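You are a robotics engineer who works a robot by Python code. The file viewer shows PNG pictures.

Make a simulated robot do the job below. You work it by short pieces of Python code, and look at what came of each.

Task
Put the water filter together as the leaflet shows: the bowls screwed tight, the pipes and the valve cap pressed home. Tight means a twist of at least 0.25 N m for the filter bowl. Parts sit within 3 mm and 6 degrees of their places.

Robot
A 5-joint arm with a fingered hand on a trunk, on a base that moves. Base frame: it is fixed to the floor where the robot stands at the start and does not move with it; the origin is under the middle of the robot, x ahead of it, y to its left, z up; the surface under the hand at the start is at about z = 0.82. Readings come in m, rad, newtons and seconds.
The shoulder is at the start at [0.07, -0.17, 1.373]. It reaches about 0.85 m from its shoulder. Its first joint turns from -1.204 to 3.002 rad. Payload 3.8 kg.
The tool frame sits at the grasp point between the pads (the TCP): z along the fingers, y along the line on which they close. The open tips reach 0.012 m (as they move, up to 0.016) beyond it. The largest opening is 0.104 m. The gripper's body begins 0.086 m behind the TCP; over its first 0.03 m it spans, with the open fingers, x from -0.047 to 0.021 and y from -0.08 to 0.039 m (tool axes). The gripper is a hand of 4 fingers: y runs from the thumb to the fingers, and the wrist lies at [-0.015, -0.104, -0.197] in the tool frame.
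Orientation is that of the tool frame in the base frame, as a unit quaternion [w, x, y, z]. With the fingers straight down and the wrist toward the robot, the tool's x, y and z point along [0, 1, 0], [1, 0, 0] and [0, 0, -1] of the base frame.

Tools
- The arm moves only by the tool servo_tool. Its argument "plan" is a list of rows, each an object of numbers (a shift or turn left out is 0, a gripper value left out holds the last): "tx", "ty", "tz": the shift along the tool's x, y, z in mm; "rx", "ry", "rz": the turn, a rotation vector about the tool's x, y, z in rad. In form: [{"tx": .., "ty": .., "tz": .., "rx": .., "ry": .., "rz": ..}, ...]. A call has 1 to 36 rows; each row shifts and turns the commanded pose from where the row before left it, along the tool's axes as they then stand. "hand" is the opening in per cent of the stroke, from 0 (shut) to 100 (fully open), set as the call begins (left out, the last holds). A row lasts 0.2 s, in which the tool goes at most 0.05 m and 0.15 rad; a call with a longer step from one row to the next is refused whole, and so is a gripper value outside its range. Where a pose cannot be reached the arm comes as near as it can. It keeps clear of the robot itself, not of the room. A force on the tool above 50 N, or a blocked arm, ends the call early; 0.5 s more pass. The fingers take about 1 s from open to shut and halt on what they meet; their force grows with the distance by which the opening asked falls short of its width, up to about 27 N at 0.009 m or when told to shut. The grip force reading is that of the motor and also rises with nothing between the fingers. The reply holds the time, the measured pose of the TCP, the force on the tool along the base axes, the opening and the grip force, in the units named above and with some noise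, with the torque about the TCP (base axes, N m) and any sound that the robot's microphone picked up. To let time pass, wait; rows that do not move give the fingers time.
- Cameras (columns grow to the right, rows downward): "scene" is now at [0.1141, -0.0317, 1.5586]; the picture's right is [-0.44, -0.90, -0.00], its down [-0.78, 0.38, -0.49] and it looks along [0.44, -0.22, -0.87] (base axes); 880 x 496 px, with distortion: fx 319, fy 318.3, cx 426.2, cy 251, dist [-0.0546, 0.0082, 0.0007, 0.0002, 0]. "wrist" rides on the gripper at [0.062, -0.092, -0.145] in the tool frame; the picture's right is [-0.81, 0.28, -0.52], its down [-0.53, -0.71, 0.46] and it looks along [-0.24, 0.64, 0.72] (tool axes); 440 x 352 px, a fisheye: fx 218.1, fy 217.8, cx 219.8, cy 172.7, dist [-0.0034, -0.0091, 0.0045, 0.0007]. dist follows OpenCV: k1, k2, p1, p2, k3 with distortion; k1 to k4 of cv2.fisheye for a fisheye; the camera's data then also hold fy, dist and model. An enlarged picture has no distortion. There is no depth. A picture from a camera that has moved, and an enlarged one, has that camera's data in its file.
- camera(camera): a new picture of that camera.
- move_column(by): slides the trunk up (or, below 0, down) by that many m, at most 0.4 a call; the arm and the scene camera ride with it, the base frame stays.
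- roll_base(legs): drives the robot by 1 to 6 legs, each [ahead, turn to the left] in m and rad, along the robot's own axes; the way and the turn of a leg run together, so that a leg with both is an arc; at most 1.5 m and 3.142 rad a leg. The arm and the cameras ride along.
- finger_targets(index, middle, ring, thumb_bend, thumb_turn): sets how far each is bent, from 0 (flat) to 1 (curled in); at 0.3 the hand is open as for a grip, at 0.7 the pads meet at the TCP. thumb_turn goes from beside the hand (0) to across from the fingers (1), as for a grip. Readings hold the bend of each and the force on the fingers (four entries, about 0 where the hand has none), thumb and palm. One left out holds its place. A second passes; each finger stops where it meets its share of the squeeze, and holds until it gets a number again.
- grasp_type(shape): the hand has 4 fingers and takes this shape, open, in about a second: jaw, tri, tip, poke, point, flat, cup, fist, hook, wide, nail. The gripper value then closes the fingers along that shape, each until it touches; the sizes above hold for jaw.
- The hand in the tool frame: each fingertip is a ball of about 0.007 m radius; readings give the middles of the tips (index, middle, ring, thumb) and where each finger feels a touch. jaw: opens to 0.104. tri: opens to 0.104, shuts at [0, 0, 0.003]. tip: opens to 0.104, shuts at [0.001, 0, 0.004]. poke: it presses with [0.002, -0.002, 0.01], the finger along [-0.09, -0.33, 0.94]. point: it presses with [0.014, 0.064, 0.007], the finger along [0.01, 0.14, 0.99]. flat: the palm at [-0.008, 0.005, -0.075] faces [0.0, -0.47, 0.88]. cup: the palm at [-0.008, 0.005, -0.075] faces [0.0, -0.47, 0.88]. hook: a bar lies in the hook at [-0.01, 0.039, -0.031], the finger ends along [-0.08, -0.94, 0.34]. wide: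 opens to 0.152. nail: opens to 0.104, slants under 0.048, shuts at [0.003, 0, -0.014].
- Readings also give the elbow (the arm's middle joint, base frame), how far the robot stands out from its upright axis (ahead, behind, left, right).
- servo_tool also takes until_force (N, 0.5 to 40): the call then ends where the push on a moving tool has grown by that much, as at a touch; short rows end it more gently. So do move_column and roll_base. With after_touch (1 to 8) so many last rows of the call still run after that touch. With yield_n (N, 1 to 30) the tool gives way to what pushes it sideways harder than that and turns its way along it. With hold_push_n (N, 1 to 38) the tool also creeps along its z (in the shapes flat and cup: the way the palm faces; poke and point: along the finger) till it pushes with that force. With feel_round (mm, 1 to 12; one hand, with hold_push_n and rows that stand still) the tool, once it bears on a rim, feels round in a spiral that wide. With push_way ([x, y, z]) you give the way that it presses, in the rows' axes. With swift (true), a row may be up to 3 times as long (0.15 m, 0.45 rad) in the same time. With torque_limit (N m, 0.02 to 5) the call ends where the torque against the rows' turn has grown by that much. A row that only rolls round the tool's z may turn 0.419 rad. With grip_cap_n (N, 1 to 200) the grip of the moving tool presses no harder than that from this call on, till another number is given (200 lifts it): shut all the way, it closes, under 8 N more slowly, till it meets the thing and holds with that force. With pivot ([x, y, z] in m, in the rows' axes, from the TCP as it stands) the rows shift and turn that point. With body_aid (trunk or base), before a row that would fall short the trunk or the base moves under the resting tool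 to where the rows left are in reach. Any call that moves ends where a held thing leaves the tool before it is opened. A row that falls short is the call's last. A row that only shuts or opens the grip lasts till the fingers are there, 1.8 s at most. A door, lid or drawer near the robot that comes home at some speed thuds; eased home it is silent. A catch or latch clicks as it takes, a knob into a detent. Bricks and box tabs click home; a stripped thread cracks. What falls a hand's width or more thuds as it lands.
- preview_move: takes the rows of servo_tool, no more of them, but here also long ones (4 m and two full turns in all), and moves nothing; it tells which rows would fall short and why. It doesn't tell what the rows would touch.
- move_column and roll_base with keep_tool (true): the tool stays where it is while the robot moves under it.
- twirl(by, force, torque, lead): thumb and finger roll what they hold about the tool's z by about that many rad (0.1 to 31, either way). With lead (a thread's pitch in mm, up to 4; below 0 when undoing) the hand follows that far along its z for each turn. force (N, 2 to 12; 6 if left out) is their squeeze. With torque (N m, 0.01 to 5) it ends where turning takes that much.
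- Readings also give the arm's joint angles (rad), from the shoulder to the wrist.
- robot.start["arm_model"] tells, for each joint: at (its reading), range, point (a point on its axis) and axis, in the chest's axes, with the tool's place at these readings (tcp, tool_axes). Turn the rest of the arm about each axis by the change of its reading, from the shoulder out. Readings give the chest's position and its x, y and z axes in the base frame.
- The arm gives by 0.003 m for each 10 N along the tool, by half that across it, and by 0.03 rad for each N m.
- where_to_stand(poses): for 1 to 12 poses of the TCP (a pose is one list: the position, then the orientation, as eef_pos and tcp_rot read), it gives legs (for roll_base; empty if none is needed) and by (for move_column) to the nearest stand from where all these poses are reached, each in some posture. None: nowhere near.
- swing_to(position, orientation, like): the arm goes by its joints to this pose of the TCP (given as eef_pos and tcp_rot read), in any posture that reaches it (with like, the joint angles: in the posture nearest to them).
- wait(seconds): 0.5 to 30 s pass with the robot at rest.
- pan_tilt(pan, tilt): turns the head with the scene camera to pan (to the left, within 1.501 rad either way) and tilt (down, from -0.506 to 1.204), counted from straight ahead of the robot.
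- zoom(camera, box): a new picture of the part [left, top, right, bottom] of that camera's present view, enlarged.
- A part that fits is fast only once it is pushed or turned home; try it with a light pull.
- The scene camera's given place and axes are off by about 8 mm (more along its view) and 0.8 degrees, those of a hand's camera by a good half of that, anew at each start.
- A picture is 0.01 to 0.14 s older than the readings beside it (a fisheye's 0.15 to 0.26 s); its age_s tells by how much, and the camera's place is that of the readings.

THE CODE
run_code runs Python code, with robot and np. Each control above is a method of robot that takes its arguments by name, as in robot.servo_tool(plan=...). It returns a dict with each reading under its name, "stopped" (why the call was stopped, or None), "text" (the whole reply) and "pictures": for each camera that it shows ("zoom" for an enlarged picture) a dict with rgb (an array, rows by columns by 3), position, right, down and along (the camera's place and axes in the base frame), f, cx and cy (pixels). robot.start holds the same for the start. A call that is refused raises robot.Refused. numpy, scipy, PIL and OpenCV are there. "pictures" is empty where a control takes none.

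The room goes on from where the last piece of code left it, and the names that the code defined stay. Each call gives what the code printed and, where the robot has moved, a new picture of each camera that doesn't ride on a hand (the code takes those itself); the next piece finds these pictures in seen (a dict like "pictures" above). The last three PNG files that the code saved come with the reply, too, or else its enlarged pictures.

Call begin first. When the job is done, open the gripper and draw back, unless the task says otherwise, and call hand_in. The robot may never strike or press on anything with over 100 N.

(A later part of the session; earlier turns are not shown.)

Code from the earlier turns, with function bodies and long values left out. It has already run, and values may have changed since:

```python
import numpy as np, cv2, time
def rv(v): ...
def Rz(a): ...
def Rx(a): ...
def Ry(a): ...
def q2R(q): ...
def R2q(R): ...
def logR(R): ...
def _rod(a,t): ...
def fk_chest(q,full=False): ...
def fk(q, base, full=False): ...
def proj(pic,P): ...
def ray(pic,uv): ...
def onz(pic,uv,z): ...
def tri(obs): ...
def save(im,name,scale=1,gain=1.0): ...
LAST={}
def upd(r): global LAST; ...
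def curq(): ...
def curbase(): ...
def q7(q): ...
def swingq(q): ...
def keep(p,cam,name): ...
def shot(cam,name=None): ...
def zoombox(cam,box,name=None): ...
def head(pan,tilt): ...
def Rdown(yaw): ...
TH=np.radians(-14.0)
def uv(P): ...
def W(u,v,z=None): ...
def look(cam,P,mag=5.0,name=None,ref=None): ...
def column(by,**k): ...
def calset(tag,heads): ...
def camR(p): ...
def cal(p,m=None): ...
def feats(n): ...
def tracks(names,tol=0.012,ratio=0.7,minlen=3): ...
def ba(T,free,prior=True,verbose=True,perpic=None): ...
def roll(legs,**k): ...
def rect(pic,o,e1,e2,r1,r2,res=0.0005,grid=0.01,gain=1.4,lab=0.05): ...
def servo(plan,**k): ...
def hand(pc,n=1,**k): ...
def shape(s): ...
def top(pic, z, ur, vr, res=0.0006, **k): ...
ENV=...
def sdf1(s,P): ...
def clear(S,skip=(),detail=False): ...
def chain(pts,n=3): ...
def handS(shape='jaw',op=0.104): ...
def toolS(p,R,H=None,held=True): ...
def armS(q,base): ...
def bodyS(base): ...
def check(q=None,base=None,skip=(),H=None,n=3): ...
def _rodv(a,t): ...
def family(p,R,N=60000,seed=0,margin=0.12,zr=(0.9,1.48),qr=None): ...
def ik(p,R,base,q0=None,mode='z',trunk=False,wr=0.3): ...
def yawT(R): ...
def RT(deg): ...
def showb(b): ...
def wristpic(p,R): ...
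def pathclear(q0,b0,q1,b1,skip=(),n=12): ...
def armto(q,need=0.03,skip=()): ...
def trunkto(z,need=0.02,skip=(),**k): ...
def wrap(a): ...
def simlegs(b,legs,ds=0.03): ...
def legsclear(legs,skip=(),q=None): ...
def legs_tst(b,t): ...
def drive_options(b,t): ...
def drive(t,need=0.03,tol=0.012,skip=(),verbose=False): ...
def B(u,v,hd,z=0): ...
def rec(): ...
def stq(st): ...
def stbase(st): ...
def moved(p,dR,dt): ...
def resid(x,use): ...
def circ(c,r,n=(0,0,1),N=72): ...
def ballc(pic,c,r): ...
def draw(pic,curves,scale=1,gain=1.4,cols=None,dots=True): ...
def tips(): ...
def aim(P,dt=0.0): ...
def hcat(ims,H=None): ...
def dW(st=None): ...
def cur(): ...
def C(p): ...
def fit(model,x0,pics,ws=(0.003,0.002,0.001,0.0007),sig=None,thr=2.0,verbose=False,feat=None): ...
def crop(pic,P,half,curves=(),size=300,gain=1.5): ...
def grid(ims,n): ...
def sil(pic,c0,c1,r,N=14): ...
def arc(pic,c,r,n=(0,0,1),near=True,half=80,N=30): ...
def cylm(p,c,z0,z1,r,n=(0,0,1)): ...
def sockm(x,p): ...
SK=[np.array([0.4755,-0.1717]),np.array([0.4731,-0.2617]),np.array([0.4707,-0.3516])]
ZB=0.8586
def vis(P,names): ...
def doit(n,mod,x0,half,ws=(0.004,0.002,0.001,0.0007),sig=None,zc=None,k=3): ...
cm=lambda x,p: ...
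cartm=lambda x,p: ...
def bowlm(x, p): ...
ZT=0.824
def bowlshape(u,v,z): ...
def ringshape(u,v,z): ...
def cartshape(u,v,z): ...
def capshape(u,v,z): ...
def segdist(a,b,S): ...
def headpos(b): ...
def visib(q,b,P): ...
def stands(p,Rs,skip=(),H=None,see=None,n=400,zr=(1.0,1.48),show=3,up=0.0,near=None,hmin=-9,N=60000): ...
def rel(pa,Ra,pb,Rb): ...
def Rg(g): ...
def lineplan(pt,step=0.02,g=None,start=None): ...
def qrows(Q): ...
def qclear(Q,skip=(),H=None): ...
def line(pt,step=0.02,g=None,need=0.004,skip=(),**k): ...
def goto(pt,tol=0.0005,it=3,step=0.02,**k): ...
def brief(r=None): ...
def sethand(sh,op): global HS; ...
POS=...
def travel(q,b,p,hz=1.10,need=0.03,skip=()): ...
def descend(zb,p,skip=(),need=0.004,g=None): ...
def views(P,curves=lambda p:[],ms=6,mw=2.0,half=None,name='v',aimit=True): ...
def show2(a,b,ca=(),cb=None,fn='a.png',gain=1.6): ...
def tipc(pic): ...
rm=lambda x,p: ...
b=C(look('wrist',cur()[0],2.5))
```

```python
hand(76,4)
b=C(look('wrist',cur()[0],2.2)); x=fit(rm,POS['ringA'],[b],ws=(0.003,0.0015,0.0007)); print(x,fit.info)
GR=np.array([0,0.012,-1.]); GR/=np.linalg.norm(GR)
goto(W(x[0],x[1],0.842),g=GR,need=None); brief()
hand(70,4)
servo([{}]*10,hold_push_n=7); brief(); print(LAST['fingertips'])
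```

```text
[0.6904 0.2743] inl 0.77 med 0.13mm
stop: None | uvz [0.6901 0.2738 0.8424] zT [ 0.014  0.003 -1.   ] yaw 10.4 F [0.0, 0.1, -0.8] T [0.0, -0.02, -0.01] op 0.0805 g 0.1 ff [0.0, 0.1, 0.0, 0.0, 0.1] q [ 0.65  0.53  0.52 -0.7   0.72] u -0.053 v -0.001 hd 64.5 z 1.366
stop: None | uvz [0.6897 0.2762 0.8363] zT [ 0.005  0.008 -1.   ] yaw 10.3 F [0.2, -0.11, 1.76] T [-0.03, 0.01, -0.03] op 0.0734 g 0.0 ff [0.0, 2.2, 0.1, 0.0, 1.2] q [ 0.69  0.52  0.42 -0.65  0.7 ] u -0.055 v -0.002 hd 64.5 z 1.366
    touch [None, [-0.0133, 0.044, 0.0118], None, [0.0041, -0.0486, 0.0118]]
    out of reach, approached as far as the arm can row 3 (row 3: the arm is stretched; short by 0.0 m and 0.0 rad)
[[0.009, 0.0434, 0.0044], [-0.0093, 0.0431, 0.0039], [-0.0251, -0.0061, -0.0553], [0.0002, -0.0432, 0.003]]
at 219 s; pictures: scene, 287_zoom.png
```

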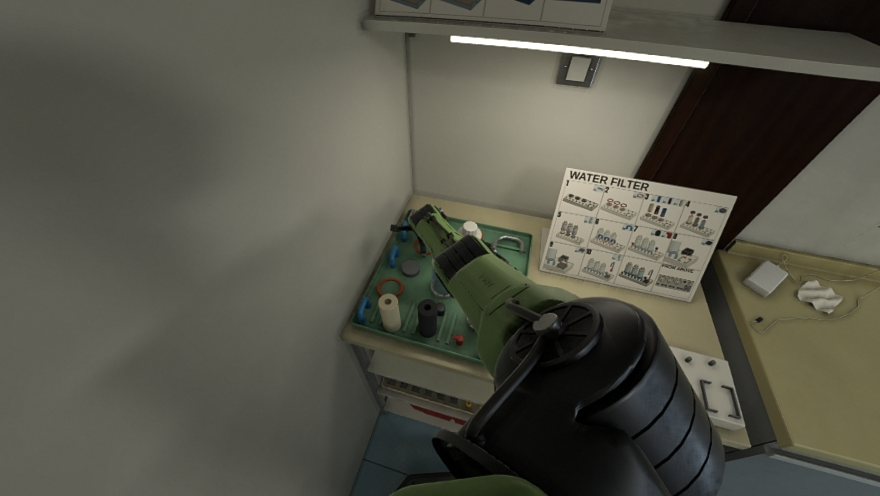

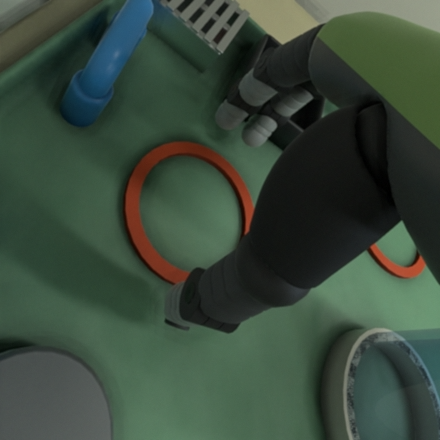

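```python
column(-0.002); brief()
servo([{}]*6,hand=0,grip_cap_n=3); brief(); print(LAST['fingertips'])
```

```text
stop: None | uvz [0.6907 0.2758 0.837 ] zT [ 0.009  0.013 -1.   ] yaw 10.5 F [-0.6, -1.2, 6.5] T [-0.06, 0.04, -0.01] op 0.0741 g 0.0 ff [0.0, 3.5, 0.0, 0.0, 3.1] q [ 0.69  0.53  0.42 -0.65  0.71] u -0.056 v -0.001 hd 64.5 z 1.364
    touch [None, [-0.0127, 0.0425, 0.012], None, [0.0031, -0.0487, 0.0115]]
stop: None | uvz [0.691  0.2763 0.8366] zT [ 0.007  0.015 -1.   ] yaw 10.5 F [1.11, -0.28, 6.01] T [-0.01, -0.06, 0.06] op 0.064 g 2.6 ff [2.2, 3.2, 0.0, 0.0, 2.9] q [ 0.69  0.53  0.42 -0.64  0.7 ] u -0.056 v -0.001 hd 64.5 z 1.364
    touch [[0.0106, 0.0333, 0.0105], [-0.0108, 0.0328, 0.011], None, [0.0015, -0.0465, 0.0087]]
[[0.0087, 0.0334, 0.0039], [-0.0093, 0.0355, 0.0042], [-0.0251, -0.0071, -0.0606], [-0.0002, -0.046, 0.0031]]
at 221 s; pictures: scene
```

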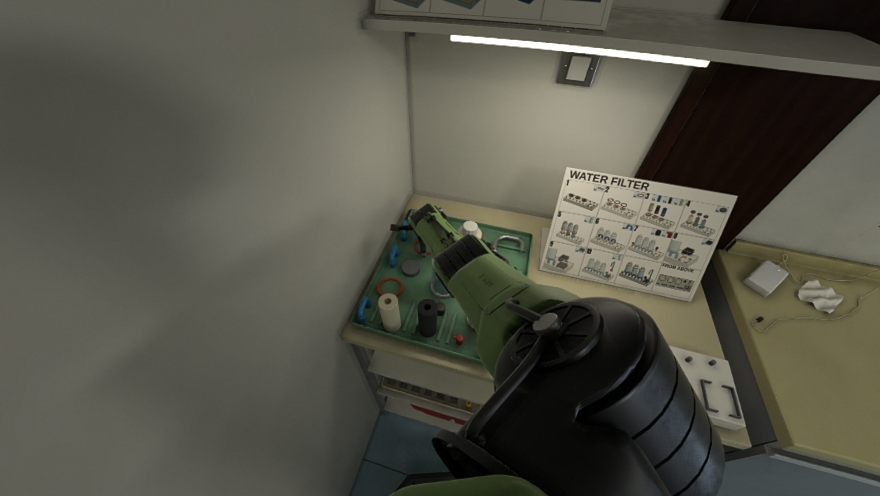

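```python
b0=C(look('wrist',cur()[0],3))
column(0.004); brief(); print(LAST['fingertips'])
column(0.008); brief(); print(LAST['fingertips'])
b=C(look('wrist',cur()[0],3)); save(hcat([draw(b0,[],1.2),draw(b,tipc(b),1.2)]),'a.png')
```

```text
stop: None | uvz [0.6898 0.2747 0.8359] zT [ 0.007  0.01  -1.   ] yaw 10.3 F [0.7, 0.3, 2.1] T [0.01, 0.0, -0.03] op 0.0656 g 3.0 ff [1.2, 1.7, 0.0, 0.0, 1.9] q [ 0.69  0.52  0.4  -0.63  0.7 ] u -0.054 v -0.001 hd 64.5 z 1.369
    touch [[0.0087, 0.0293, 0.009], [-0.0077, 0.031, 0.0089], None, [0.0008, -0.0397, 0.0084]]
[[0.0087, 0.0334, 0.0039], [-0.009, 0.0345, 0.0042], [-0.0245, -0.006, -0.061], [0.0006, -0.0436, 0.0023]]
stop: the held thing left the tool; the commanded pose is now the measured one | uvz [0.691  0.2737 0.8439] zT [ 0.007  0.007 -1.   ] yaw 10.4 F [0.7, 1.0, -0.1] T [-0.01, -0.01, 0.0] op 0.0461 g 0.0 ff [0.0, 0.1, 0.0, 0.0, 0.0] q [ 0.69  0.52  0.42 -0.64  0.71] u -0.054 v -0.001 hd 64.5 z 1.377
[[0.0076, 0.0239, 0.0034], [-0.0093, 0.0264, 0.004], [-0.0249, -0.0068, -0.0556], [0.0004, -0.0365, 0.0034]]
at 224 s; pictures: scene, a.png
```

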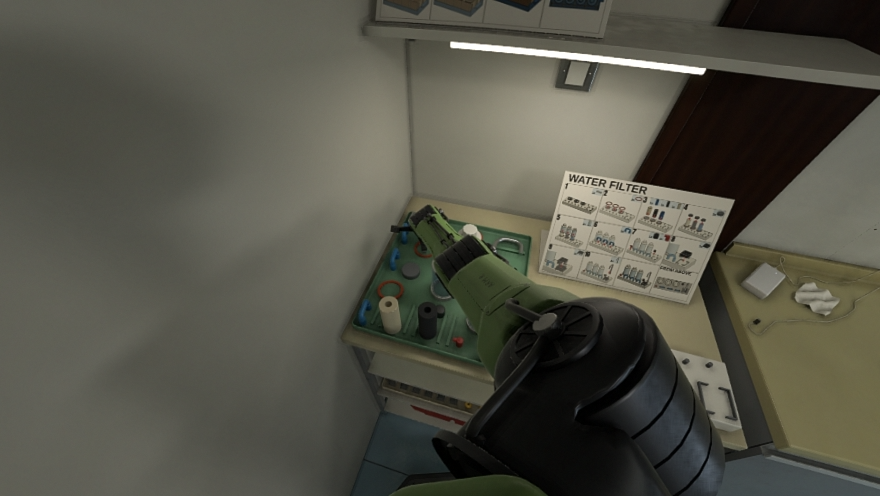

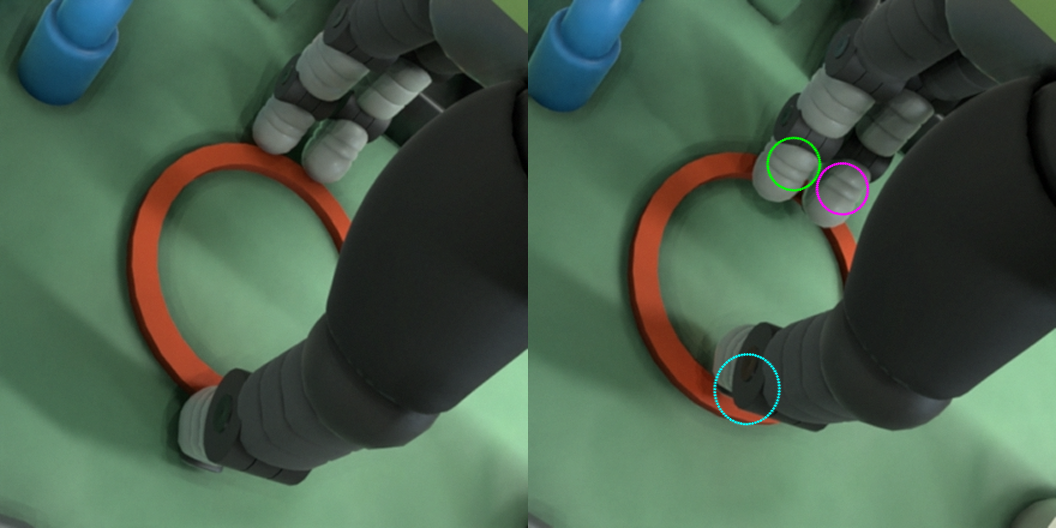

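```python
src=r'''
_handS0=handS if '_handS0' not in globals() else _handS0
def handS(shape='jaw',op=0.104):
    S=_handS0(shape,op)
    if shape=='nail' and op<0.055:
        g=op/2+0.0075
        S[:13]=chain([(.003,-g,-.0146,.008),(.002,-g-.024,-.022,.009),(0,-.042-.3*g,-.055,.011),(0,-.037,-.072,.017),(0,-.031,-.095,.018)])
        S[13:23]=chain([(.003,g,-.014,.008),(.003,g+.015,-.02,.0085),(.006,.036+.68*g,-.04,.0095),(.012,.03,-.083,.011)])
    return S
'''
open('/workdir/lib15.py','w').write(src); exec(src)
column(0.03); sethand('nail',0.017); brief(); print(LAST['fingertips'])
b=C(look('wrist',W(*POS['ringA'],ZT),2.2)); x=fit(rm,[0.686,0.274],[b],ws=(0.004,0.0015,0.0007)); print(x,fit.info); POS['ringA']=tuple(x); ENV['ringA']=ringshape(*x,ZT)
save(draw(b,rm(x,b)+tipc(b),1.2),'a.png')
def bandp(c,yaw,side,z=ZT-0.006):
    R=RT(yaw); return W(*c,z)+R[:,1]*0.033*side-R[:,0]*0.003
for side in (-1,1):
    print('side',side)
    for y in (-15,0,15,30):
        stands(bandp(POS['ringA'],y,side),[RT(y)],skip=('ringA','table'),show=1,n=300,hmin=0)
```

```text
stop: None | uvz [0.691  0.2741 0.8742] zT [ 0.007  0.007 -1.   ] yaw 10.4 F [-0.12, -0.05, 0.18] T [0.02, 0.03, -0.02] op 0.0158 g 0.1 ff [0.0, 0.0, 0.1, 0.1, 0.1] q [ 0.69  0.52  0.41 -0.64  0.7 ] u -0.053 v -0.001 hd 64.5 z 1.407
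[[0.0033, 0.0143, -0.013], [-0.009, -0.0041, -0.0475], [-0.0249, -0.0076, -0.054], [0.0014, -0.016, -0.0149]]
[0.6867 0.2725] inl 0.64 med 0.15mm
side -1
yaw -15 hand ('wallL', -0.0027)
yaw 0 ('cap1', 0.0004) sc 1.47 [ 0.41  0.64  0.63 -0.83  1.16] u -0.048 v -0.042 hd 77.8 z 1.375 ('bowl2', 0.0109) vis 0.000
yaw 15 hand ('bowl2', -0.0068)
yaw 30 hand ('bowl2', -0.0105)
side 1
yaw -15 hand ('drip', -0.0077)
yaw 0 hand ('drip', -0.0098)
yaw 15 hand ('drip', -0.0072)
yaw 30 hand ('drip', -0.0035)
at 228 s; pictures: scene, a.png
```

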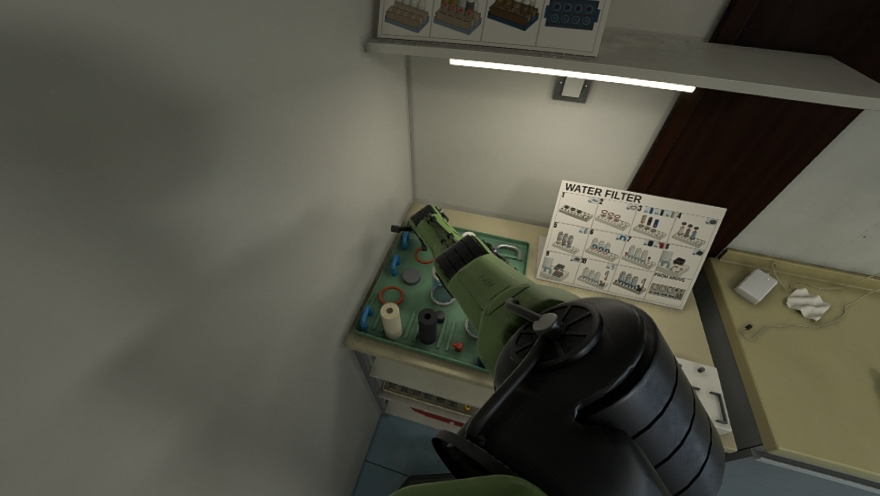

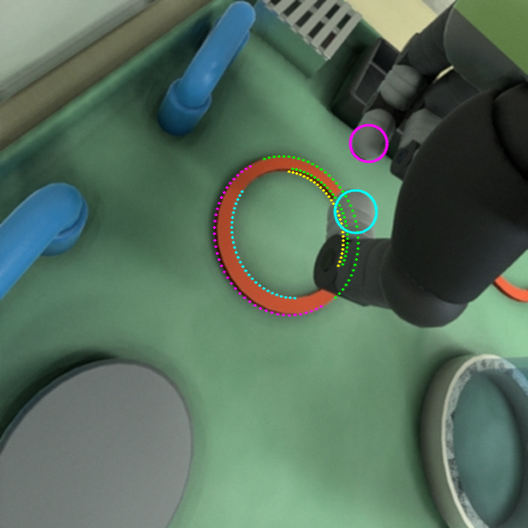

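```python
sethand('tri',0.078)
trunkto(1.385)
goto(W(0.6867,0.2725,0.846),need=0.003,skip=('ringA',)); brief(); print(check(skip=('ringA','table')))
column(-0.0085,until_force=2.5); brief()
z0=cur()[0][2]
line(W(0.6625,0.2675,z0+0.0003),step=0.006,need=0.003,skip=('ringA','table'),until_force=6); brief(); print(check(skip=('ringA','table')))
column(0.03); sethand('nail',0.017)
b=C(look('wrist',W(0.667,0.268,ZT),2.2)); x=fit(rm,[0.666,0.268],[b],ws=(0.005,0.003,0.0015,0.0007)); print(x,fit.info)
save(draw(b,rm(x,b)+tipc(b),1.0),'a.png')
```

```text
Traceback (most recent call last):
  File "code50", line 3, in <module>
    trunkto(1.385)
    ~~~~~~~^^^^^^^
RuntimeError: trunk path too close (0.0088, ('hand', 'drip', 1.0))
at 231 s; pictures: scene
```

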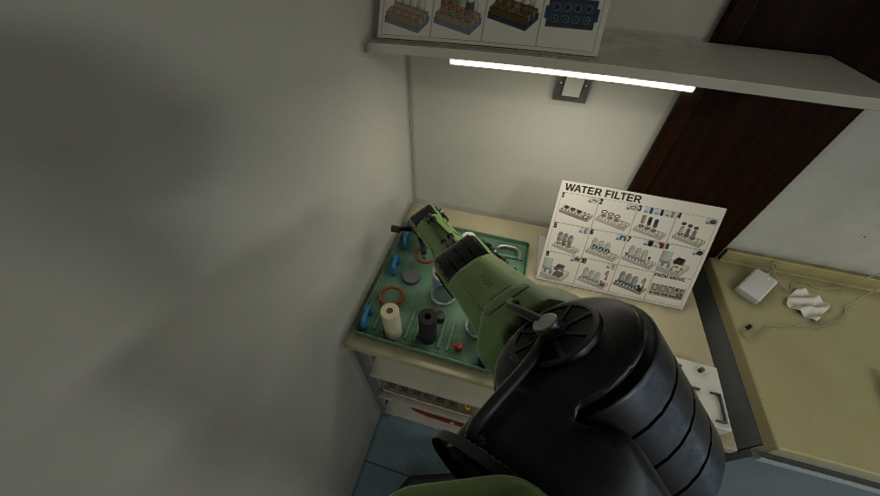

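```python
line(W(0.6867,0.2725,0.895),need=0.003,skip=('ringA',))
trunkto(1.36,need=0.003,skip=('ringA',))
goto(W(0.6867,0.2725,0.846),need=0.003,skip=('ringA',)); brief(); print(check(skip=('ringA','table')))
column(-0.012,until_force=2.0); brief()
z0=cur()[0][2]
line(W(0.6625,0.2675,z0+0.0004),step=0.006,need=0.002,skip=('ringA','table'),until_force=6); brief(); print(check(skip=('ringA','table')))
column(0.03); sethand('nail',0.017)
b=C(look('wrist',W(0.667,0.268,ZT),2.2)); x=fit(rm,[0.666,0.268],[b],ws=(0.005,0.003,0.0015,0.0007)); print(x,fit.info)
save(draw(b,rm(x,b)+tipc(b),1.0),'a.png')
```

```text
stop: None | uvz [0.6868 0.2726 0.8464] zT [ 0.001  0.004 -1.   ] yaw 7.5 F [1.0, 0.7, 0.6] T [-0.04, 0.0, -0.01] op 0.0803 g 0.1 ff [0.1, 0.0, 0.0, 0.0, 0.1] q [ 0.6   0.54  0.63 -0.81  0.78] u -0.054 v -0.002 hd 64.5 z 1.361
{'hand': [('drip', 0.0104), ('cap1', 0.0271), ('grate', 0.0299)], 'arm': [('bowl2', 0.0309), ('bowl1', 0.0734)], 'body': [('wallL', 0.0938)]}
stop: the force on the tool changed by as much as was asked; the commanded pose is now the measured one | uvz [0.687  0.2732 0.8362] zT [ 0.004  0.002 -1.   ] yaw 7.5 F [0.3, -0.8, 0.4] T [-0.04, -0.01, 0.01] op 0.0799 g 0.2 ff [0.0, 0.4, 0.0, 0.0, 0.0] q [ 0.6   0.54  0.64 -0.82  0.78] u -0.054 v -0.001 hd 64.5 z 1.350
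    touch [None, [-0.0126, 0.0474, 0.0114], None, None]
stop: None | uvz [0.6622 0.2677 0.8371] zT [ 0.  0. -1.] yaw 6.5 F [-1.3, -0.1, 0.2] T [0.02, 0.0, -0.02] op 0.0805 g 0.2 ff [0.1, 0.1, 0.0, 0.0, 0.1] q [ 0.47  0.54  0.87 -0.95  0.86] u -0.054 v -0.002 hd 64.5 z 1.350
{'hand': [('cap1', 0.0053), ('bowl2', 0.0171), ('drip', 0.0314)], 'arm': [('bowl2', 0.0177), ('bowl3', 0.0565)], 'body': [('wallL', 0.0936)]}
[0.6705 0.2695] inl 0.73 med 0.15mm
at 242 s; pictures: scene, a.png
```

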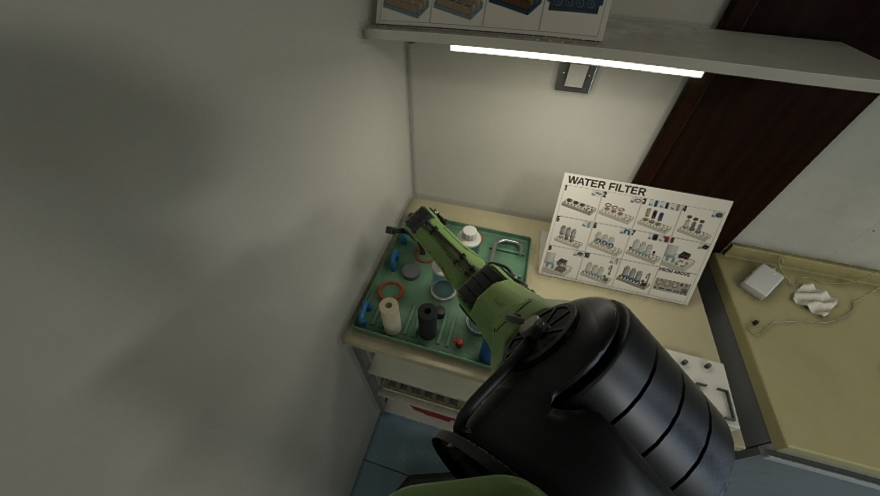

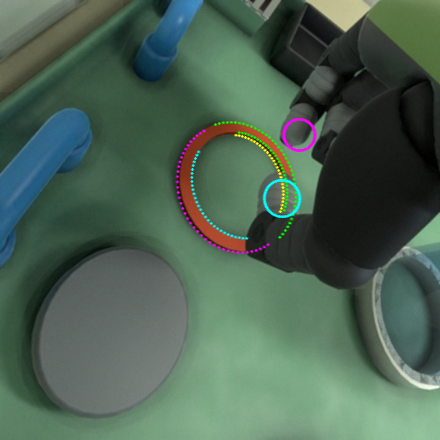

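```python
POS['ringA']=tuple(x); ENV['ringA']=ringshape(*x,ZT)
def bandp(c,yaw,side,z=ZT-0.006):
    R=RT(yaw); return W(*c,z)+R[:,1]*(0.033*side+0.0007)-R[:,0]*0.0025
pp=bandp(POS['ringA'],7.5,1,0.872)
goto(pp,need=0.003,skip=('ringA',)); brief()
pp=bandp(POS['ringA'],yawT(cur()[1]),1,0.872); goto(pp,need=0.003,skip=('ringA',))
trunkto(curbase()[3]-0.044,need=0.002,skip=('ringA','table')); brief(); print(check(skip=('ringA','table')))
b=C(look('wrist',cur()[0],2.5)); x=fit(rm,POS['ringA'],[b],ws=(0.003,0.0015,0.0007)); print(x,fit.info)
save(draw(b,rm(x,b)+tipc(b),1.0),'a.png')
```

```text
stop: None | uvz [0.7032 0.2711 0.8715] zT [ 0.003 -0.002 -1.   ] yaw 8.6 F [0.7, 0.0, 0.9] T [0.0, -0.04, 0.01] op 0.0174 g 0.1 ff [0.0, 0.0, 0.1, 0.1, 0.1] q [ 0.72  0.55  0.44 -0.71  0.71] u -0.054 v -0.001 hd 64.5 z 1.383
stop: None | uvz [0.7039 0.2715 0.8283] zT [ 0.002 -0.001 -1.   ] yaw 8.5 F [0.9, 0.5, -0.1] T [-0.01, -0.02, -0.01] op 0.0174 g 0.0 ff [0.1, 0.1, 0.0, 0.0, 0.1] q [ 0.73  0.55  0.41 -0.7   0.7 ] u -0.055 v -0.002 hd 64.5 z 1.339
{'hand': [('drip', 0.0101), ('grate', 0.0273), ('bowl2', 0.0369)], 'arm': [('bowl2', 0.0195), ('bowl1', 0.0552)], 'body': [('wallL', 0.0939)]}
[0.6689 0.2678] inl 0.61 med 0.10mm
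at 246 s; pictures: scene, a.png
```

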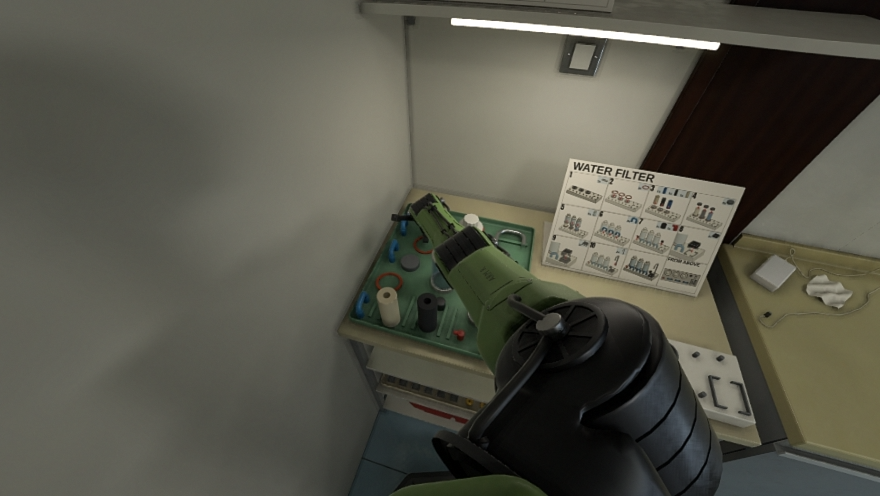

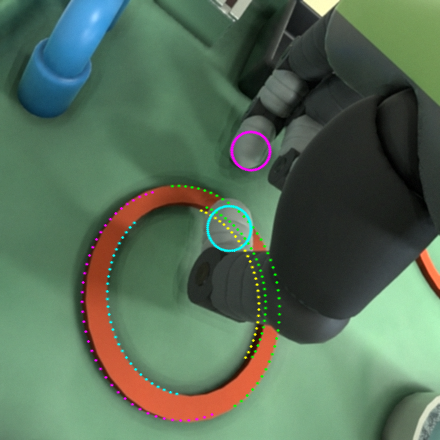

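```python
POS['ringA']=tuple(x)
sk=('ringA','table')
goto(bandp(POS['ringA'],8.0,1,0.845),need=0.003,skip=sk); brief()
trunkto(curbase()[3]-0.018,need=0.002,skip=sk)
b=C(look('wrist',cur()[0],2.5)); x=fit(rm,POS['ringA'],[b],ws=(0.003,0.0015,0.0007)); print(x,fit.info)
p,R=cur(); print('ring centre in tool',R.T@(W(*x,ZT)-p))
column(-0.014,until_force=2.0); brief(); print(check(skip=sk))
```

```text
stop: None | uvz [0.7025 0.2712 0.8453] zT [ 0.001  0.002 -1.   ] yaw 5.6 F [0.2, 0.0, 0.1] T [0.03, -0.02, -0.04] op 0.0174 g 0.0 ff [0.0, 0.0, 0.0, 0.1, 0.0] q [ 0.65  0.56  0.6  -0.84  0.78] u -0.055 v -0.002 hd 64.5 z 1.339
[0.6694 0.2671] inl 0.62 med 0.10mm
ring centre in tool [-0.0016 -0.0341  0.0044]
stop: the force on the tool changed by as much as was asked; the commanded pose is now the measured one | uvz [0.7025 0.271  0.8185] zT [ 0.001  0.002 -1.   ] yaw 5.4 F [0.3, 0.2, 1.2] T [0.03, -0.03, -0.02] op 0.0175 g 0.0 ff [1.3, 0.0, 0.0, 0.1, 0.0] q [ 0.66  0.56  0.6  -0.85  0.78] u -0.055 v -0.001 hd 64.5 z 1.309
    touch [[0.0068, 0.0119, -0.0073], None, None, None]
{'hand': [('drip', 0.0032), ('grate', 0.0246), ('bowl2', 0.0318)], 'arm': [('bowl2', 0.0024), ('bowl1', 0.0536)], 'body': [('wallL', 0.0928)]}
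at 251 s; pictures: scene, 340_zoom.png
```

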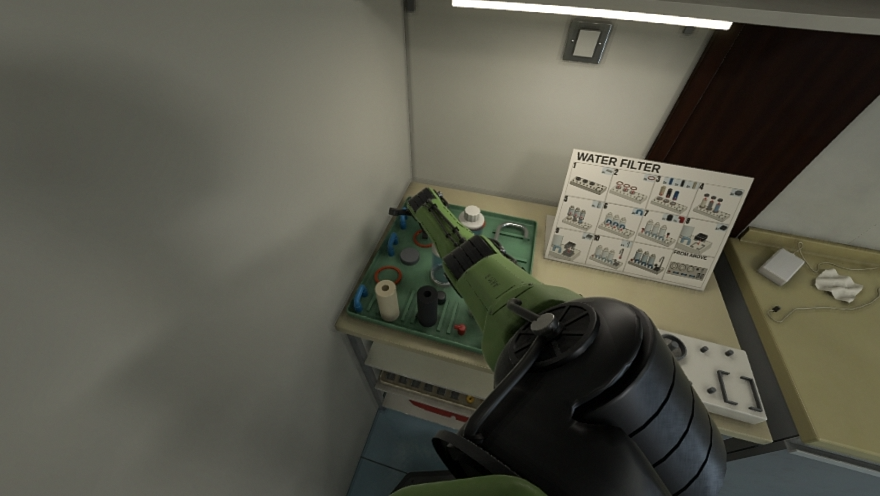

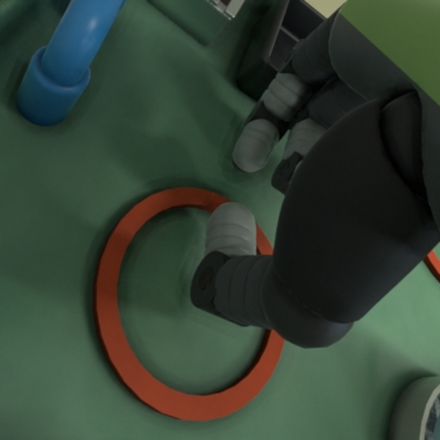

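```python
servo([{}]*4,hold_push_n=3); brief()
servo([{}]*8,hand=0,grip_cap_n=5,hold_push_n=3); brief(); print(LAST['fingertips'])
b0=C(look('wrist',cur()[0]-cur()[1][:,1]*0.02,2.8))
column(0.008); brief()
if not LAST['stopped']: column(0.016); brief()
b=C(look('wrist',cur()[0]-cur()[1][:,1]*0.02,2.8)); save(hcat([draw(b0,[],1.0),draw(b,[],1.0)]),'a.png')
```

```text
stop: None | uvz [0.7027 0.271  0.817 ] zT [ 0.002  0.003 -1.   ] yaw 5.5 F [0.07, -0.45, 2.37] T [0.0, -0.03, 0.0] op 0.0184 g 0.0 ff [2.2, 0.1, 0.0, 0.0, 0.5] q [ 0.66  0.56  0.6  -0.84  0.78] u -0.055 v -0.001 hd 64.5 z 1.309
    touch [[0.0059, 0.0158, -0.0075], None, None, [0.0031, -0.0172, -0.0074]]
stop: None | uvz [0.703  0.2708 0.8171] zT [ 0.003  0.005 -1.   ] yaw 5.4 F [0.82, -0.23, 3.02] T [0.0, -0.05, 0.01] op 0.0029 g 4.6 ff [6.0, 0.1, 0.0, 0.0, 3.3] q [ 0.66  0.56  0.6  -0.84  0.78] u -0.055 v -0.001 hd 64.5 z 1.309
    touch [[0.0034, 0.0052, -0.0082], None, None, [0.0018, -0.0048, -0.0101]]
[[0.0055, 0.0057, -0.0133], [-0.009, -0.0037, -0.0549], [-0.0249, -0.0073, -0.0624], [0.0031, -0.0094, -0.016]]
stop: None | uvz [0.7021 0.2708 0.8238] zT [ 0.001  0.002 -1.   ] yaw 5.4 F [0.2, -0.2, 0.0] T [0.02, -0.03, 0.0] op 0.0025 g 4.6 ff [2.7, 0.1, 0.1, 0.1, 2.6] q [ 0.65  0.56  0.6  -0.85  0.78] u -0.055 v -0.001 hd 64.5 z 1.318
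    touch [[0.0014, 0.0013, -0.0096], None, None, [0.0024, -0.0052, -0.0099]]
stop: None | uvz [0.703  0.2719 0.8405] zT [-0.     0.003 -1.   ] yaw 5.5 F [0.5, -0.1, -0.7] T [-0.02, -0.03, 0.01] op 0.0025 g 4.8 ff [2.8, 0.1, 0.0, 0.0, 2.7] q [ 0.66  0.56  0.6  -0.85  0.78] u -0.053 v -0.001 hd 64.5 z 1.333
    touch [[0.0016, 0.0008, -0.0091], None, None, [0.0022, -0.0056, -0.0104]]
at 255 s; pictures: scene, a.png
```

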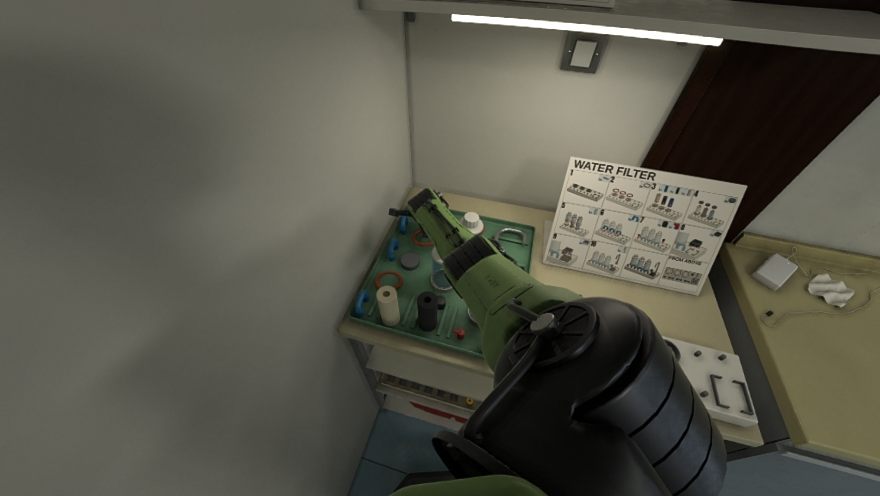

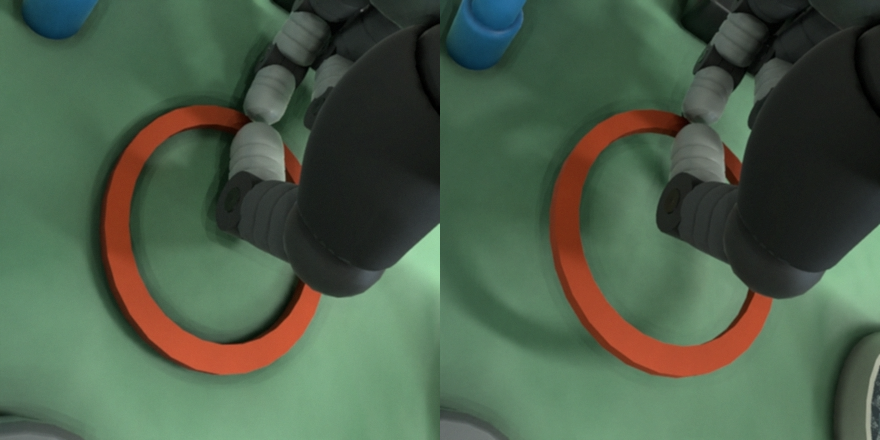

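```python
src=r'''
def nrm(a,b):
    n=np.array([a,b,1.]); return n/np.linalg.norm(n)
def ringm3(c,n,p,ro=0.036,ri=0.0297,h=0.004):
    # c: centre of the underside, n: up
    t=c+n*h
    return [arc(p,t,ro,n,False,85,40),arc(p,c,ro,n,True,85,40),arc(p,t,ri,n,True,70),arc(p,c,ri,n,False,70),arc(p,t,ri,n,False,60)]
def stpose(p):
    st=p['state']; return np.array(st['eef_pos'])+dW(st),q2R(st['tcp_rot'])
def inhand(x,p):
    """x: centre in the tool frame, and the tilt of the up axis (-z) -> world centre and axis"""
    P,R=stpose(p); return P+R@x[:3],R@(nrm(x[3],x[4])*[1,1,-1])
def heldring(x,p): return ringm3(*inhand(x,p),p)
def redf(a): return (a[...,0]-a[...,1])*1.0
'''
open('/workdir/lib16.py','w').write(src); exec(src)
del ENV['ringA']
trunkto(1.47,need=0.003)
line(W(0.68,0.225,1.05),need=0.01); brief()
b=C(look('wrist',cur()[0]-cur()[1][:,1]*0.03,2.8,'hr'))
x=fit(heldring,[0,-0.036,-0.007,0,0],[b],sig=[.01,.01,.01,.2,.2],ws=(0.003,0.0015,0.0007)); print(x,fit.info); HR=x
save(draw(b,heldring(x,b),1.2),'a.png')
HELD=np.array([[*(HR[:3]+0.033*np.array([np.cos(t),np.sin(t),0])),0.004] for t in np.arange(0,6.28,0.4)])
for y in (-20,0,20,40):
    R=RT(y); stands(W(*SK[0],0.876)-R@HR[:3],[R],skip=('socks',),show=1,n=300,see=W(*SK[0],0.87),near=B(-0.08,0,10))
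```

```text
stop: None | uvz [0.68   0.2264 1.0493] zT [-0.004  0.001 -1.   ] yaw -14.4 F [-0.8, -0.5, 0.1] T [0.0, -0.01, -0.03] op 0.0 g 2.7 ff [2.9, 0.1, 0.1, 0.0, 2.9] q [ 0.46  0.65  1.14 -1.4   1.14] u -0.053 v -0.001 hd 64.5 z 1.471
    touch [[-0.0001, 0.0, -0.0083], None, None, [-0.0002, -0.0052, -0.0068]]
[ 0.0014 -0.0367 -0.01   -0.0004  0.0416] inl 0.22 med 0.17mm
yaw -20 ('fbase', 0.0134) sc 2.59 [ 0.65  0.39  1.15 -1.26  0.53] u -0.237 v -0.011 hd 18.8 z 1.252 ('nips', 0.1294) vis 0.010
yaw 0 ('fbase', 0.0134) sc 2.68 [ 0.64  0.13  1.59 -1.6   0.17] u -0.163 v -0.092 hd 12.4 z 1.162 ('fbase', 0.088) vis 0.012
yaw 20 ('fbase', 0.0134) sc 2.53 [ 0.61 -0.05  1.49 -1.46 -0.07] u -0.151 v -0.210 hd 15.2 z 1.205 ('nips', 0.1015) vis 0.009
yaw 40 ('fbase', 0.0134) sc 2.22 [ 0.61 -0.05  1.49 -1.46 -0.07] u -0.101 v -0.422 hd 35.2 z 1.205 ('fbase', 0.0829) vis 0.009
at 259 s; pictures: scene, a.png
```

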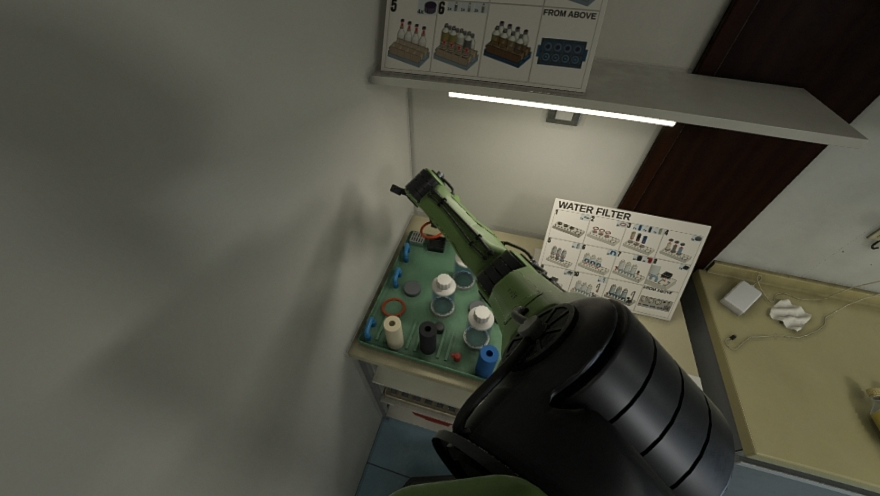

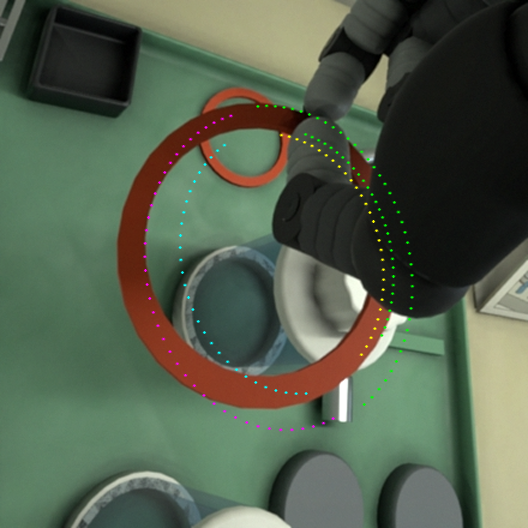

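```python
src=r'''
def multifit(model,x0,pics,sig,n=12,ws=(0.005,0.003,0.0015,0.0007),seed=0,**k):
    rg=np.random.default_rng(seed); best=None
    for i in range(n):
        xi=np.array(x0,float)+(rg.standard_normal(len(x0))*np.array(sig)*0.7 if i else 0)
        try: x=fit(model,xi,pics,ws=ws,sig=np.array(sig)*3,**k)
        except Exception as e: continue
        s=float(fit.info.split()[1])
        if best is None or s>best[0]: best=(s,x,fit.info)
    fit.info=best[2]; return best[1]
'''
open('/workdir/lib17.py','w').write(src); exec(src)
x=multifit(heldring,[0.005,-0.034,-0.005,0,0],[b],[.005,.003,.006,.25,.25],n=25); print(x,fit.info); HR=x
a=C(look('scene',cur()[0],6))
show2(a,b,heldring(x,a),heldring(x,b))
```

```text
[ 0.0047 -0.0341 -0.0018  0.229  -0.0766] inl 0.64 med 0.19mm
at 259 s; pictures: a.png
```

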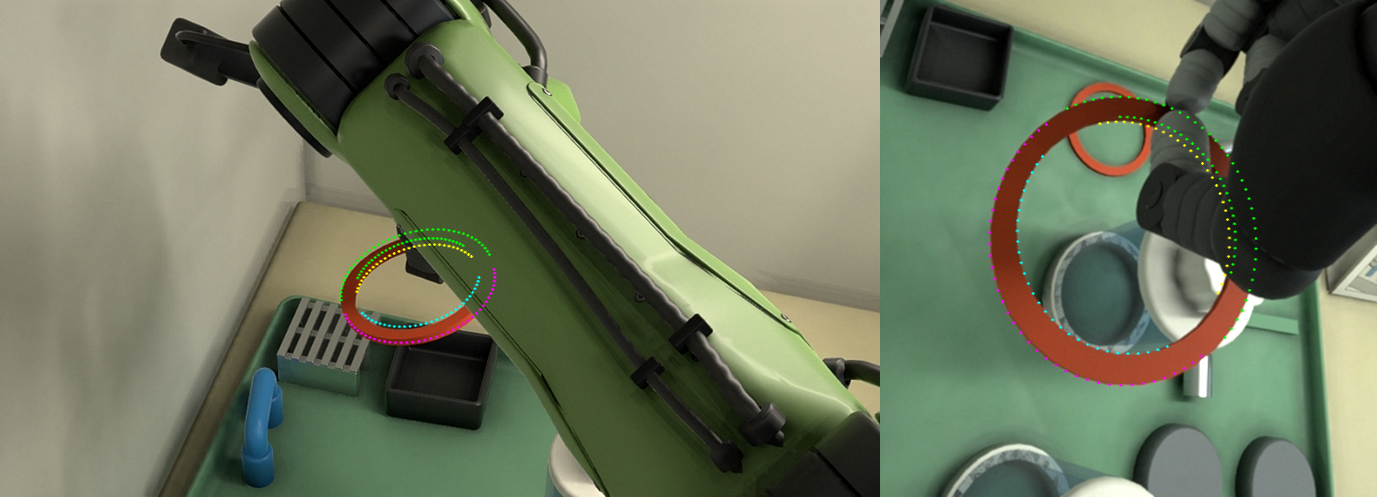

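```python
for i in range(2):
    upd(robot.wait(seconds=0.7)); brief()
    b=C(look('wrist',cur()[0]-cur()[1][:,1]*0.03,2.8,'hr'))
    x=fit(heldring,HR,[b],sig=[.01,.01,.01,.2,.2],ws=(0.002,0.001,0.0007)); print(x,fit.info); HR=x
save(draw(b,heldring(x,b),1.0),'a.png')
```

```text
stop: None | uvz [0.68   0.2265 1.0494] zT [-0.004  0.001 -1.   ] yaw -14.4 F [-0.19, -0.21, -0.03] T [0.01, -0.03, -0.03] op 0.0 g 3.0 ff [3.0, 0.1, 0.0, 0.0, 2.9] q [ 0.46  0.65  1.14 -1.4   1.14] u -0.053 v -0.001 hd 64.5 z 1.471
    touch [[0.0003, -0.0004, -0.0077], None, None, [0.0, -0.0053, -0.0084]]
[ 0.0044 -0.0341 -0.0021  0.2385 -0.0728] inl 0.62 med 0.17mm
stop: None | uvz [0.6799 0.2265 1.0495] zT [-0.003  0.003 -1.   ] yaw -14.4 F [0.06, 0.23, -0.13] T [-0.01, -0.01, 0.01] op 0.0 g 2.9 ff [2.9, 0.1, 0.0, 0.0, 2.7] q [ 0.46  0.65  1.14 -1.4   1.14] u -0.053 v -0.001 hd 64.5 z 1.471
    touch [[-0.0002, -0.0006, -0.0085], None, None, [0.0001, -0.0053, -0.0068]]
[ 0.0044 -0.0341 -0.0021  0.2368 -0.0702] inl 0.62 med 0.17mm
at 261 s; pictures: scene, a.png
```

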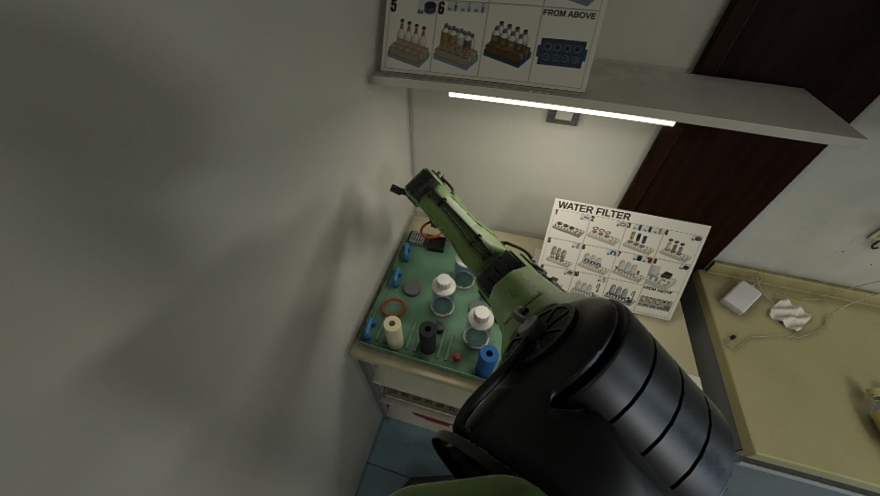

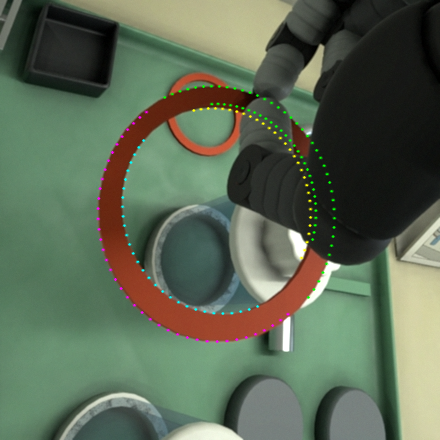

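```python
HELD=np.array([[*(HR[:3]+0.033*np.array([np.cos(t),np.sin(t),0.23*np.cos(t)*-1])),0.004] for t in np.arange(0,6.28,0.4)])
gR=nrm(HR[3],HR[4])*[1,1,-1]
b0=curbase()
for hd in (-5,5,15,25):
    for z in (1.2,1.3):
        b=b0.copy(); b[2]=np.radians(hd)+TH; b[3]=z
        q,e=ik(W(SK[0][0]+0.034,SK[0][1],0.87),Rg(gR),b,[0.5,0.2,1.4,-1.3,0.2]); print(hd,z,q,round(e,4),round(yawT(fk(q,b)[1])),round(visib(q,b,W(*SK[0],0.87)),3))
print(legsclear([[0,np.radians(-45)]]))
```

```text
-5 1.2 [ 0.4271 -0.0442  1.8506 -1.6635  0.3399] 0.0 -19 0.013
-5 1.3 [ 0.2998 -0.0401  1.6612 -1.3466  0.3433] 0.0 -20 0.011
5 1.2 [ 0.3381  0.178   1.9838 -1.7316  0.7029] 0.0 -31 0.009
5 1.3 [ 0.1994  0.1614  1.7898 -1.3941  0.6859] 0.0 -28 0.012
15 1.2 [ 0.236   0.4094  2.0779 -1.8508  1.1438] 0.0 -46 0.0
15 1.3 [ 0.0776  0.3754  1.8888 -1.4712  1.095 ] 0.0 -39 0.008
25 1.2 [ 0.1183  0.6055  2.1082 -1.9921  1.6215] 0.0132 -63 -0.019
25 1.3 [-0.0417  0.5677  1.9437 -1.6403  1.6044] 0.0 -56 -0.004
(0.0479, ('hand', 'wallL', 'u -0.053 v -0.001 hd 64.5 z 1.471'))
at 261 s; pictures: none, as the robot has not moved
```

```python
print(legsclear([[0,np.radians(-64.5)]]))
roll([[0,np.radians(-25)]]); brief()
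line(W(0.56,-0.25,1.05),step=0.02,need=0.03); 
roll([[0,np.radians(-39.5)]]) if legsclear([[0,np.radians(-39.5)]])[0]>0.03 else print('blocked'); brief()
line(W(0.51,-0.18,1.05),step=0.02,need=0.03,g=gR); brief()
trunkto(1.33)
def hover(c,z,off,g,skip=(),need=0.002,tol=0.0004):
    for i in range(3):
        p,R=cur(); tgt=W(*c,z)-R@off
        if np.linalg.norm(tgt-p)<tol and i: break
        line(tgt,g=g,skip=skip,need=need)
        if LAST['stopped']: print('STOP',LAST['stopped']); break
hover(SK[0],0.90,HR[:3],gR); brief()
a,b=views(W(*SK[0],0.885),mw=2.4)
x=fit(heldring,HR,[a,b],sig=[.01,.01,.01,.2,.2],ws=(0.003,0.0015,0.0007)); print(x,fit.info); HR=x
sm=lambda x,p:sockm([x[0],x[1],ZB,0.8723,0.0288,0.0254],p)
show2(a,b,heldring(x,a)+sm(SK[0],a),heldring(x,b)+sm(SK[0],b))
```

```text
(0.0479, ('hand', 'wallL', 'u -0.053 v -0.001 hd 64.5 z 1.471'))
stop: None | uvz [ 0.7065 -0.1054  1.0486] zT [-0.002  0.003 -1.   ] yaw -39.4 F [1.1, 0.6, 0.2] T [-0.03, -0.02, 0.0] op 0.0 g 3.4 ff [2.8, 0.0, 0.0, 0.0, 2.8] q [ 0.46  0.65  1.14 -1.4   1.14] u -0.053 v -0.001 hd 39.4 z 1.470
    touch [[0.0003, -0.0001, -0.0082], None, None, [-0.0009, -0.0056, -0.0079]]
Traceback (most recent call last):
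  File "code59", line 4, in <module>
    line(W(0.56,-0.25,1.05),step=0.02,need=0.03);
    ~~~~^^^^^^^^^^^^^^^^^^^^^^^^^^^^^^^^^^^^^^^^
RuntimeError: line not reachable 0.0310
at 262 s; pictures: scene
```

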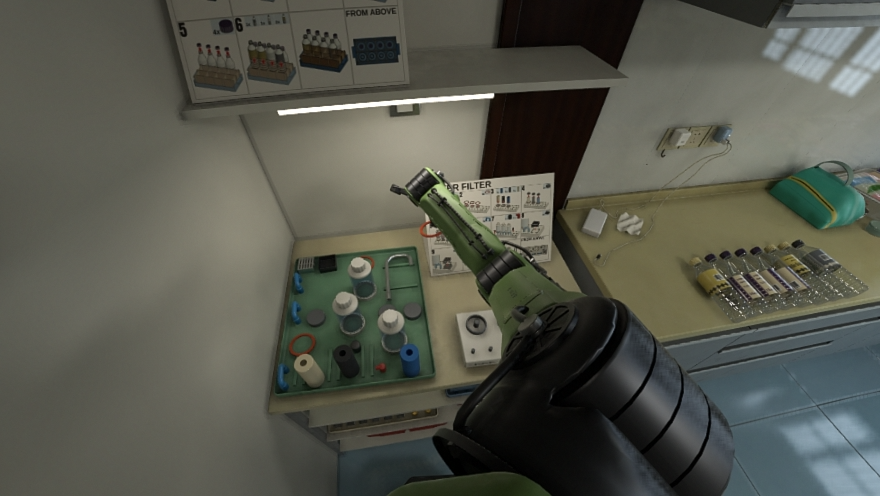

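```python
m=legsclear([[0,np.radians(-39.4)]]); print(m); assert m[0]>0.03
roll([[0,np.radians(-39.4)]]); brief()
line(W(0.52,-0.2,1.03),step=0.02,need=0.03,g=gR); brief()
trunkto(1.35)
def hover(c,z,off,g,skip=(),need=0.002,tol=0.0004):
    for i in range(3):
        p,R=cur(); tgt=W(*c,z)-R@off
        if np.linalg.norm(tgt-p)<tol and i: break
        line(tgt,g=g,skip=skip,need=need)
        if LAST['stopped']: print('STOP',LAST['stopped']); break
hover(SK[0],0.90,HR[:3],gR); brief()
a,b=views(W(*SK[0],0.885),mw=2.4)
x=fit(heldring,HR,[a,b],sig=[.01,.01,.01,.2,.2],ws=(0.003,0.0015,0.0007)); print(x,fit.info); HR=x
sm=lambda x,p:sockm([x[0],x[1],ZB,0.8723,0.0288,0.0254],p)
show2(a,b,heldring(x,a)+sm(SK[0],a),heldring(x,b)+sm(SK[0],b))
```

```text
(0.0593, ('hand', 'leaflet', 'u -0.053 v -0.001 hd 39.4 z 1.470'))
stop: None | uvz [ 0.4749 -0.5568  1.0501] zT [-0.003  0.003 -1.   ] yaw -78.2 F [0.4, -0.1, 0.9] T [-0.01, 0.03, 0.02] op 0.0 g 2.9 ff [3.1, 0.0, 0.0, 0.0, 3.4] q [ 0.46  0.65  1.14 -1.4   1.14] u -0.055 v -0.002 hd 0.8 z 1.470
    touch [[0.0003, -0.0011, -0.009], None, None, [0.0, -0.0059, -0.0072]]
stop: None | uvz [ 0.516  -0.201   1.0294] zT [ 0.056  0.233 -0.971] yaw -29.6 F [-0.5, -0.7, -0.5] T [0.01, -0.02, -0.01] op 0.0 g 3.2 ff [2.8, 0.1, 0.0, 0.0, 2.8] q [ 0.26  0.13  1.68 -1.33  0.62] u -0.054 v -0.000 hd 0.8 z 1.470
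    touch [[-0.0001, 0.0001, -0.0077], None, None, [-0.0007, -0.005, -0.0066]]
stop: None | uvz [ 0.5025 -0.1905  0.8955] zT [ 0.048  0.232 -0.972] yaw -27.3 F [0.6, -0.4, -0.3] T [0.0, 0.0, 0.03] op 0.0 g 3.1 ff [2.9, 0.1, 0.0, 0.0, 2.7] q [ 0.21  0.11  1.7  -1.3   0.58] u -0.054 v -0.002 hd 0.8 z 1.351
    touch [[-0.0001, 0.0006, -0.0082], None, None, [-0.0009, -0.0047, -0.0064]]
[ 0.0024 -0.0297  0.0071  0.3664 -0.2797] inl 0.38 med 0.24mm
at 275 s; pictures: scene, a.png
```

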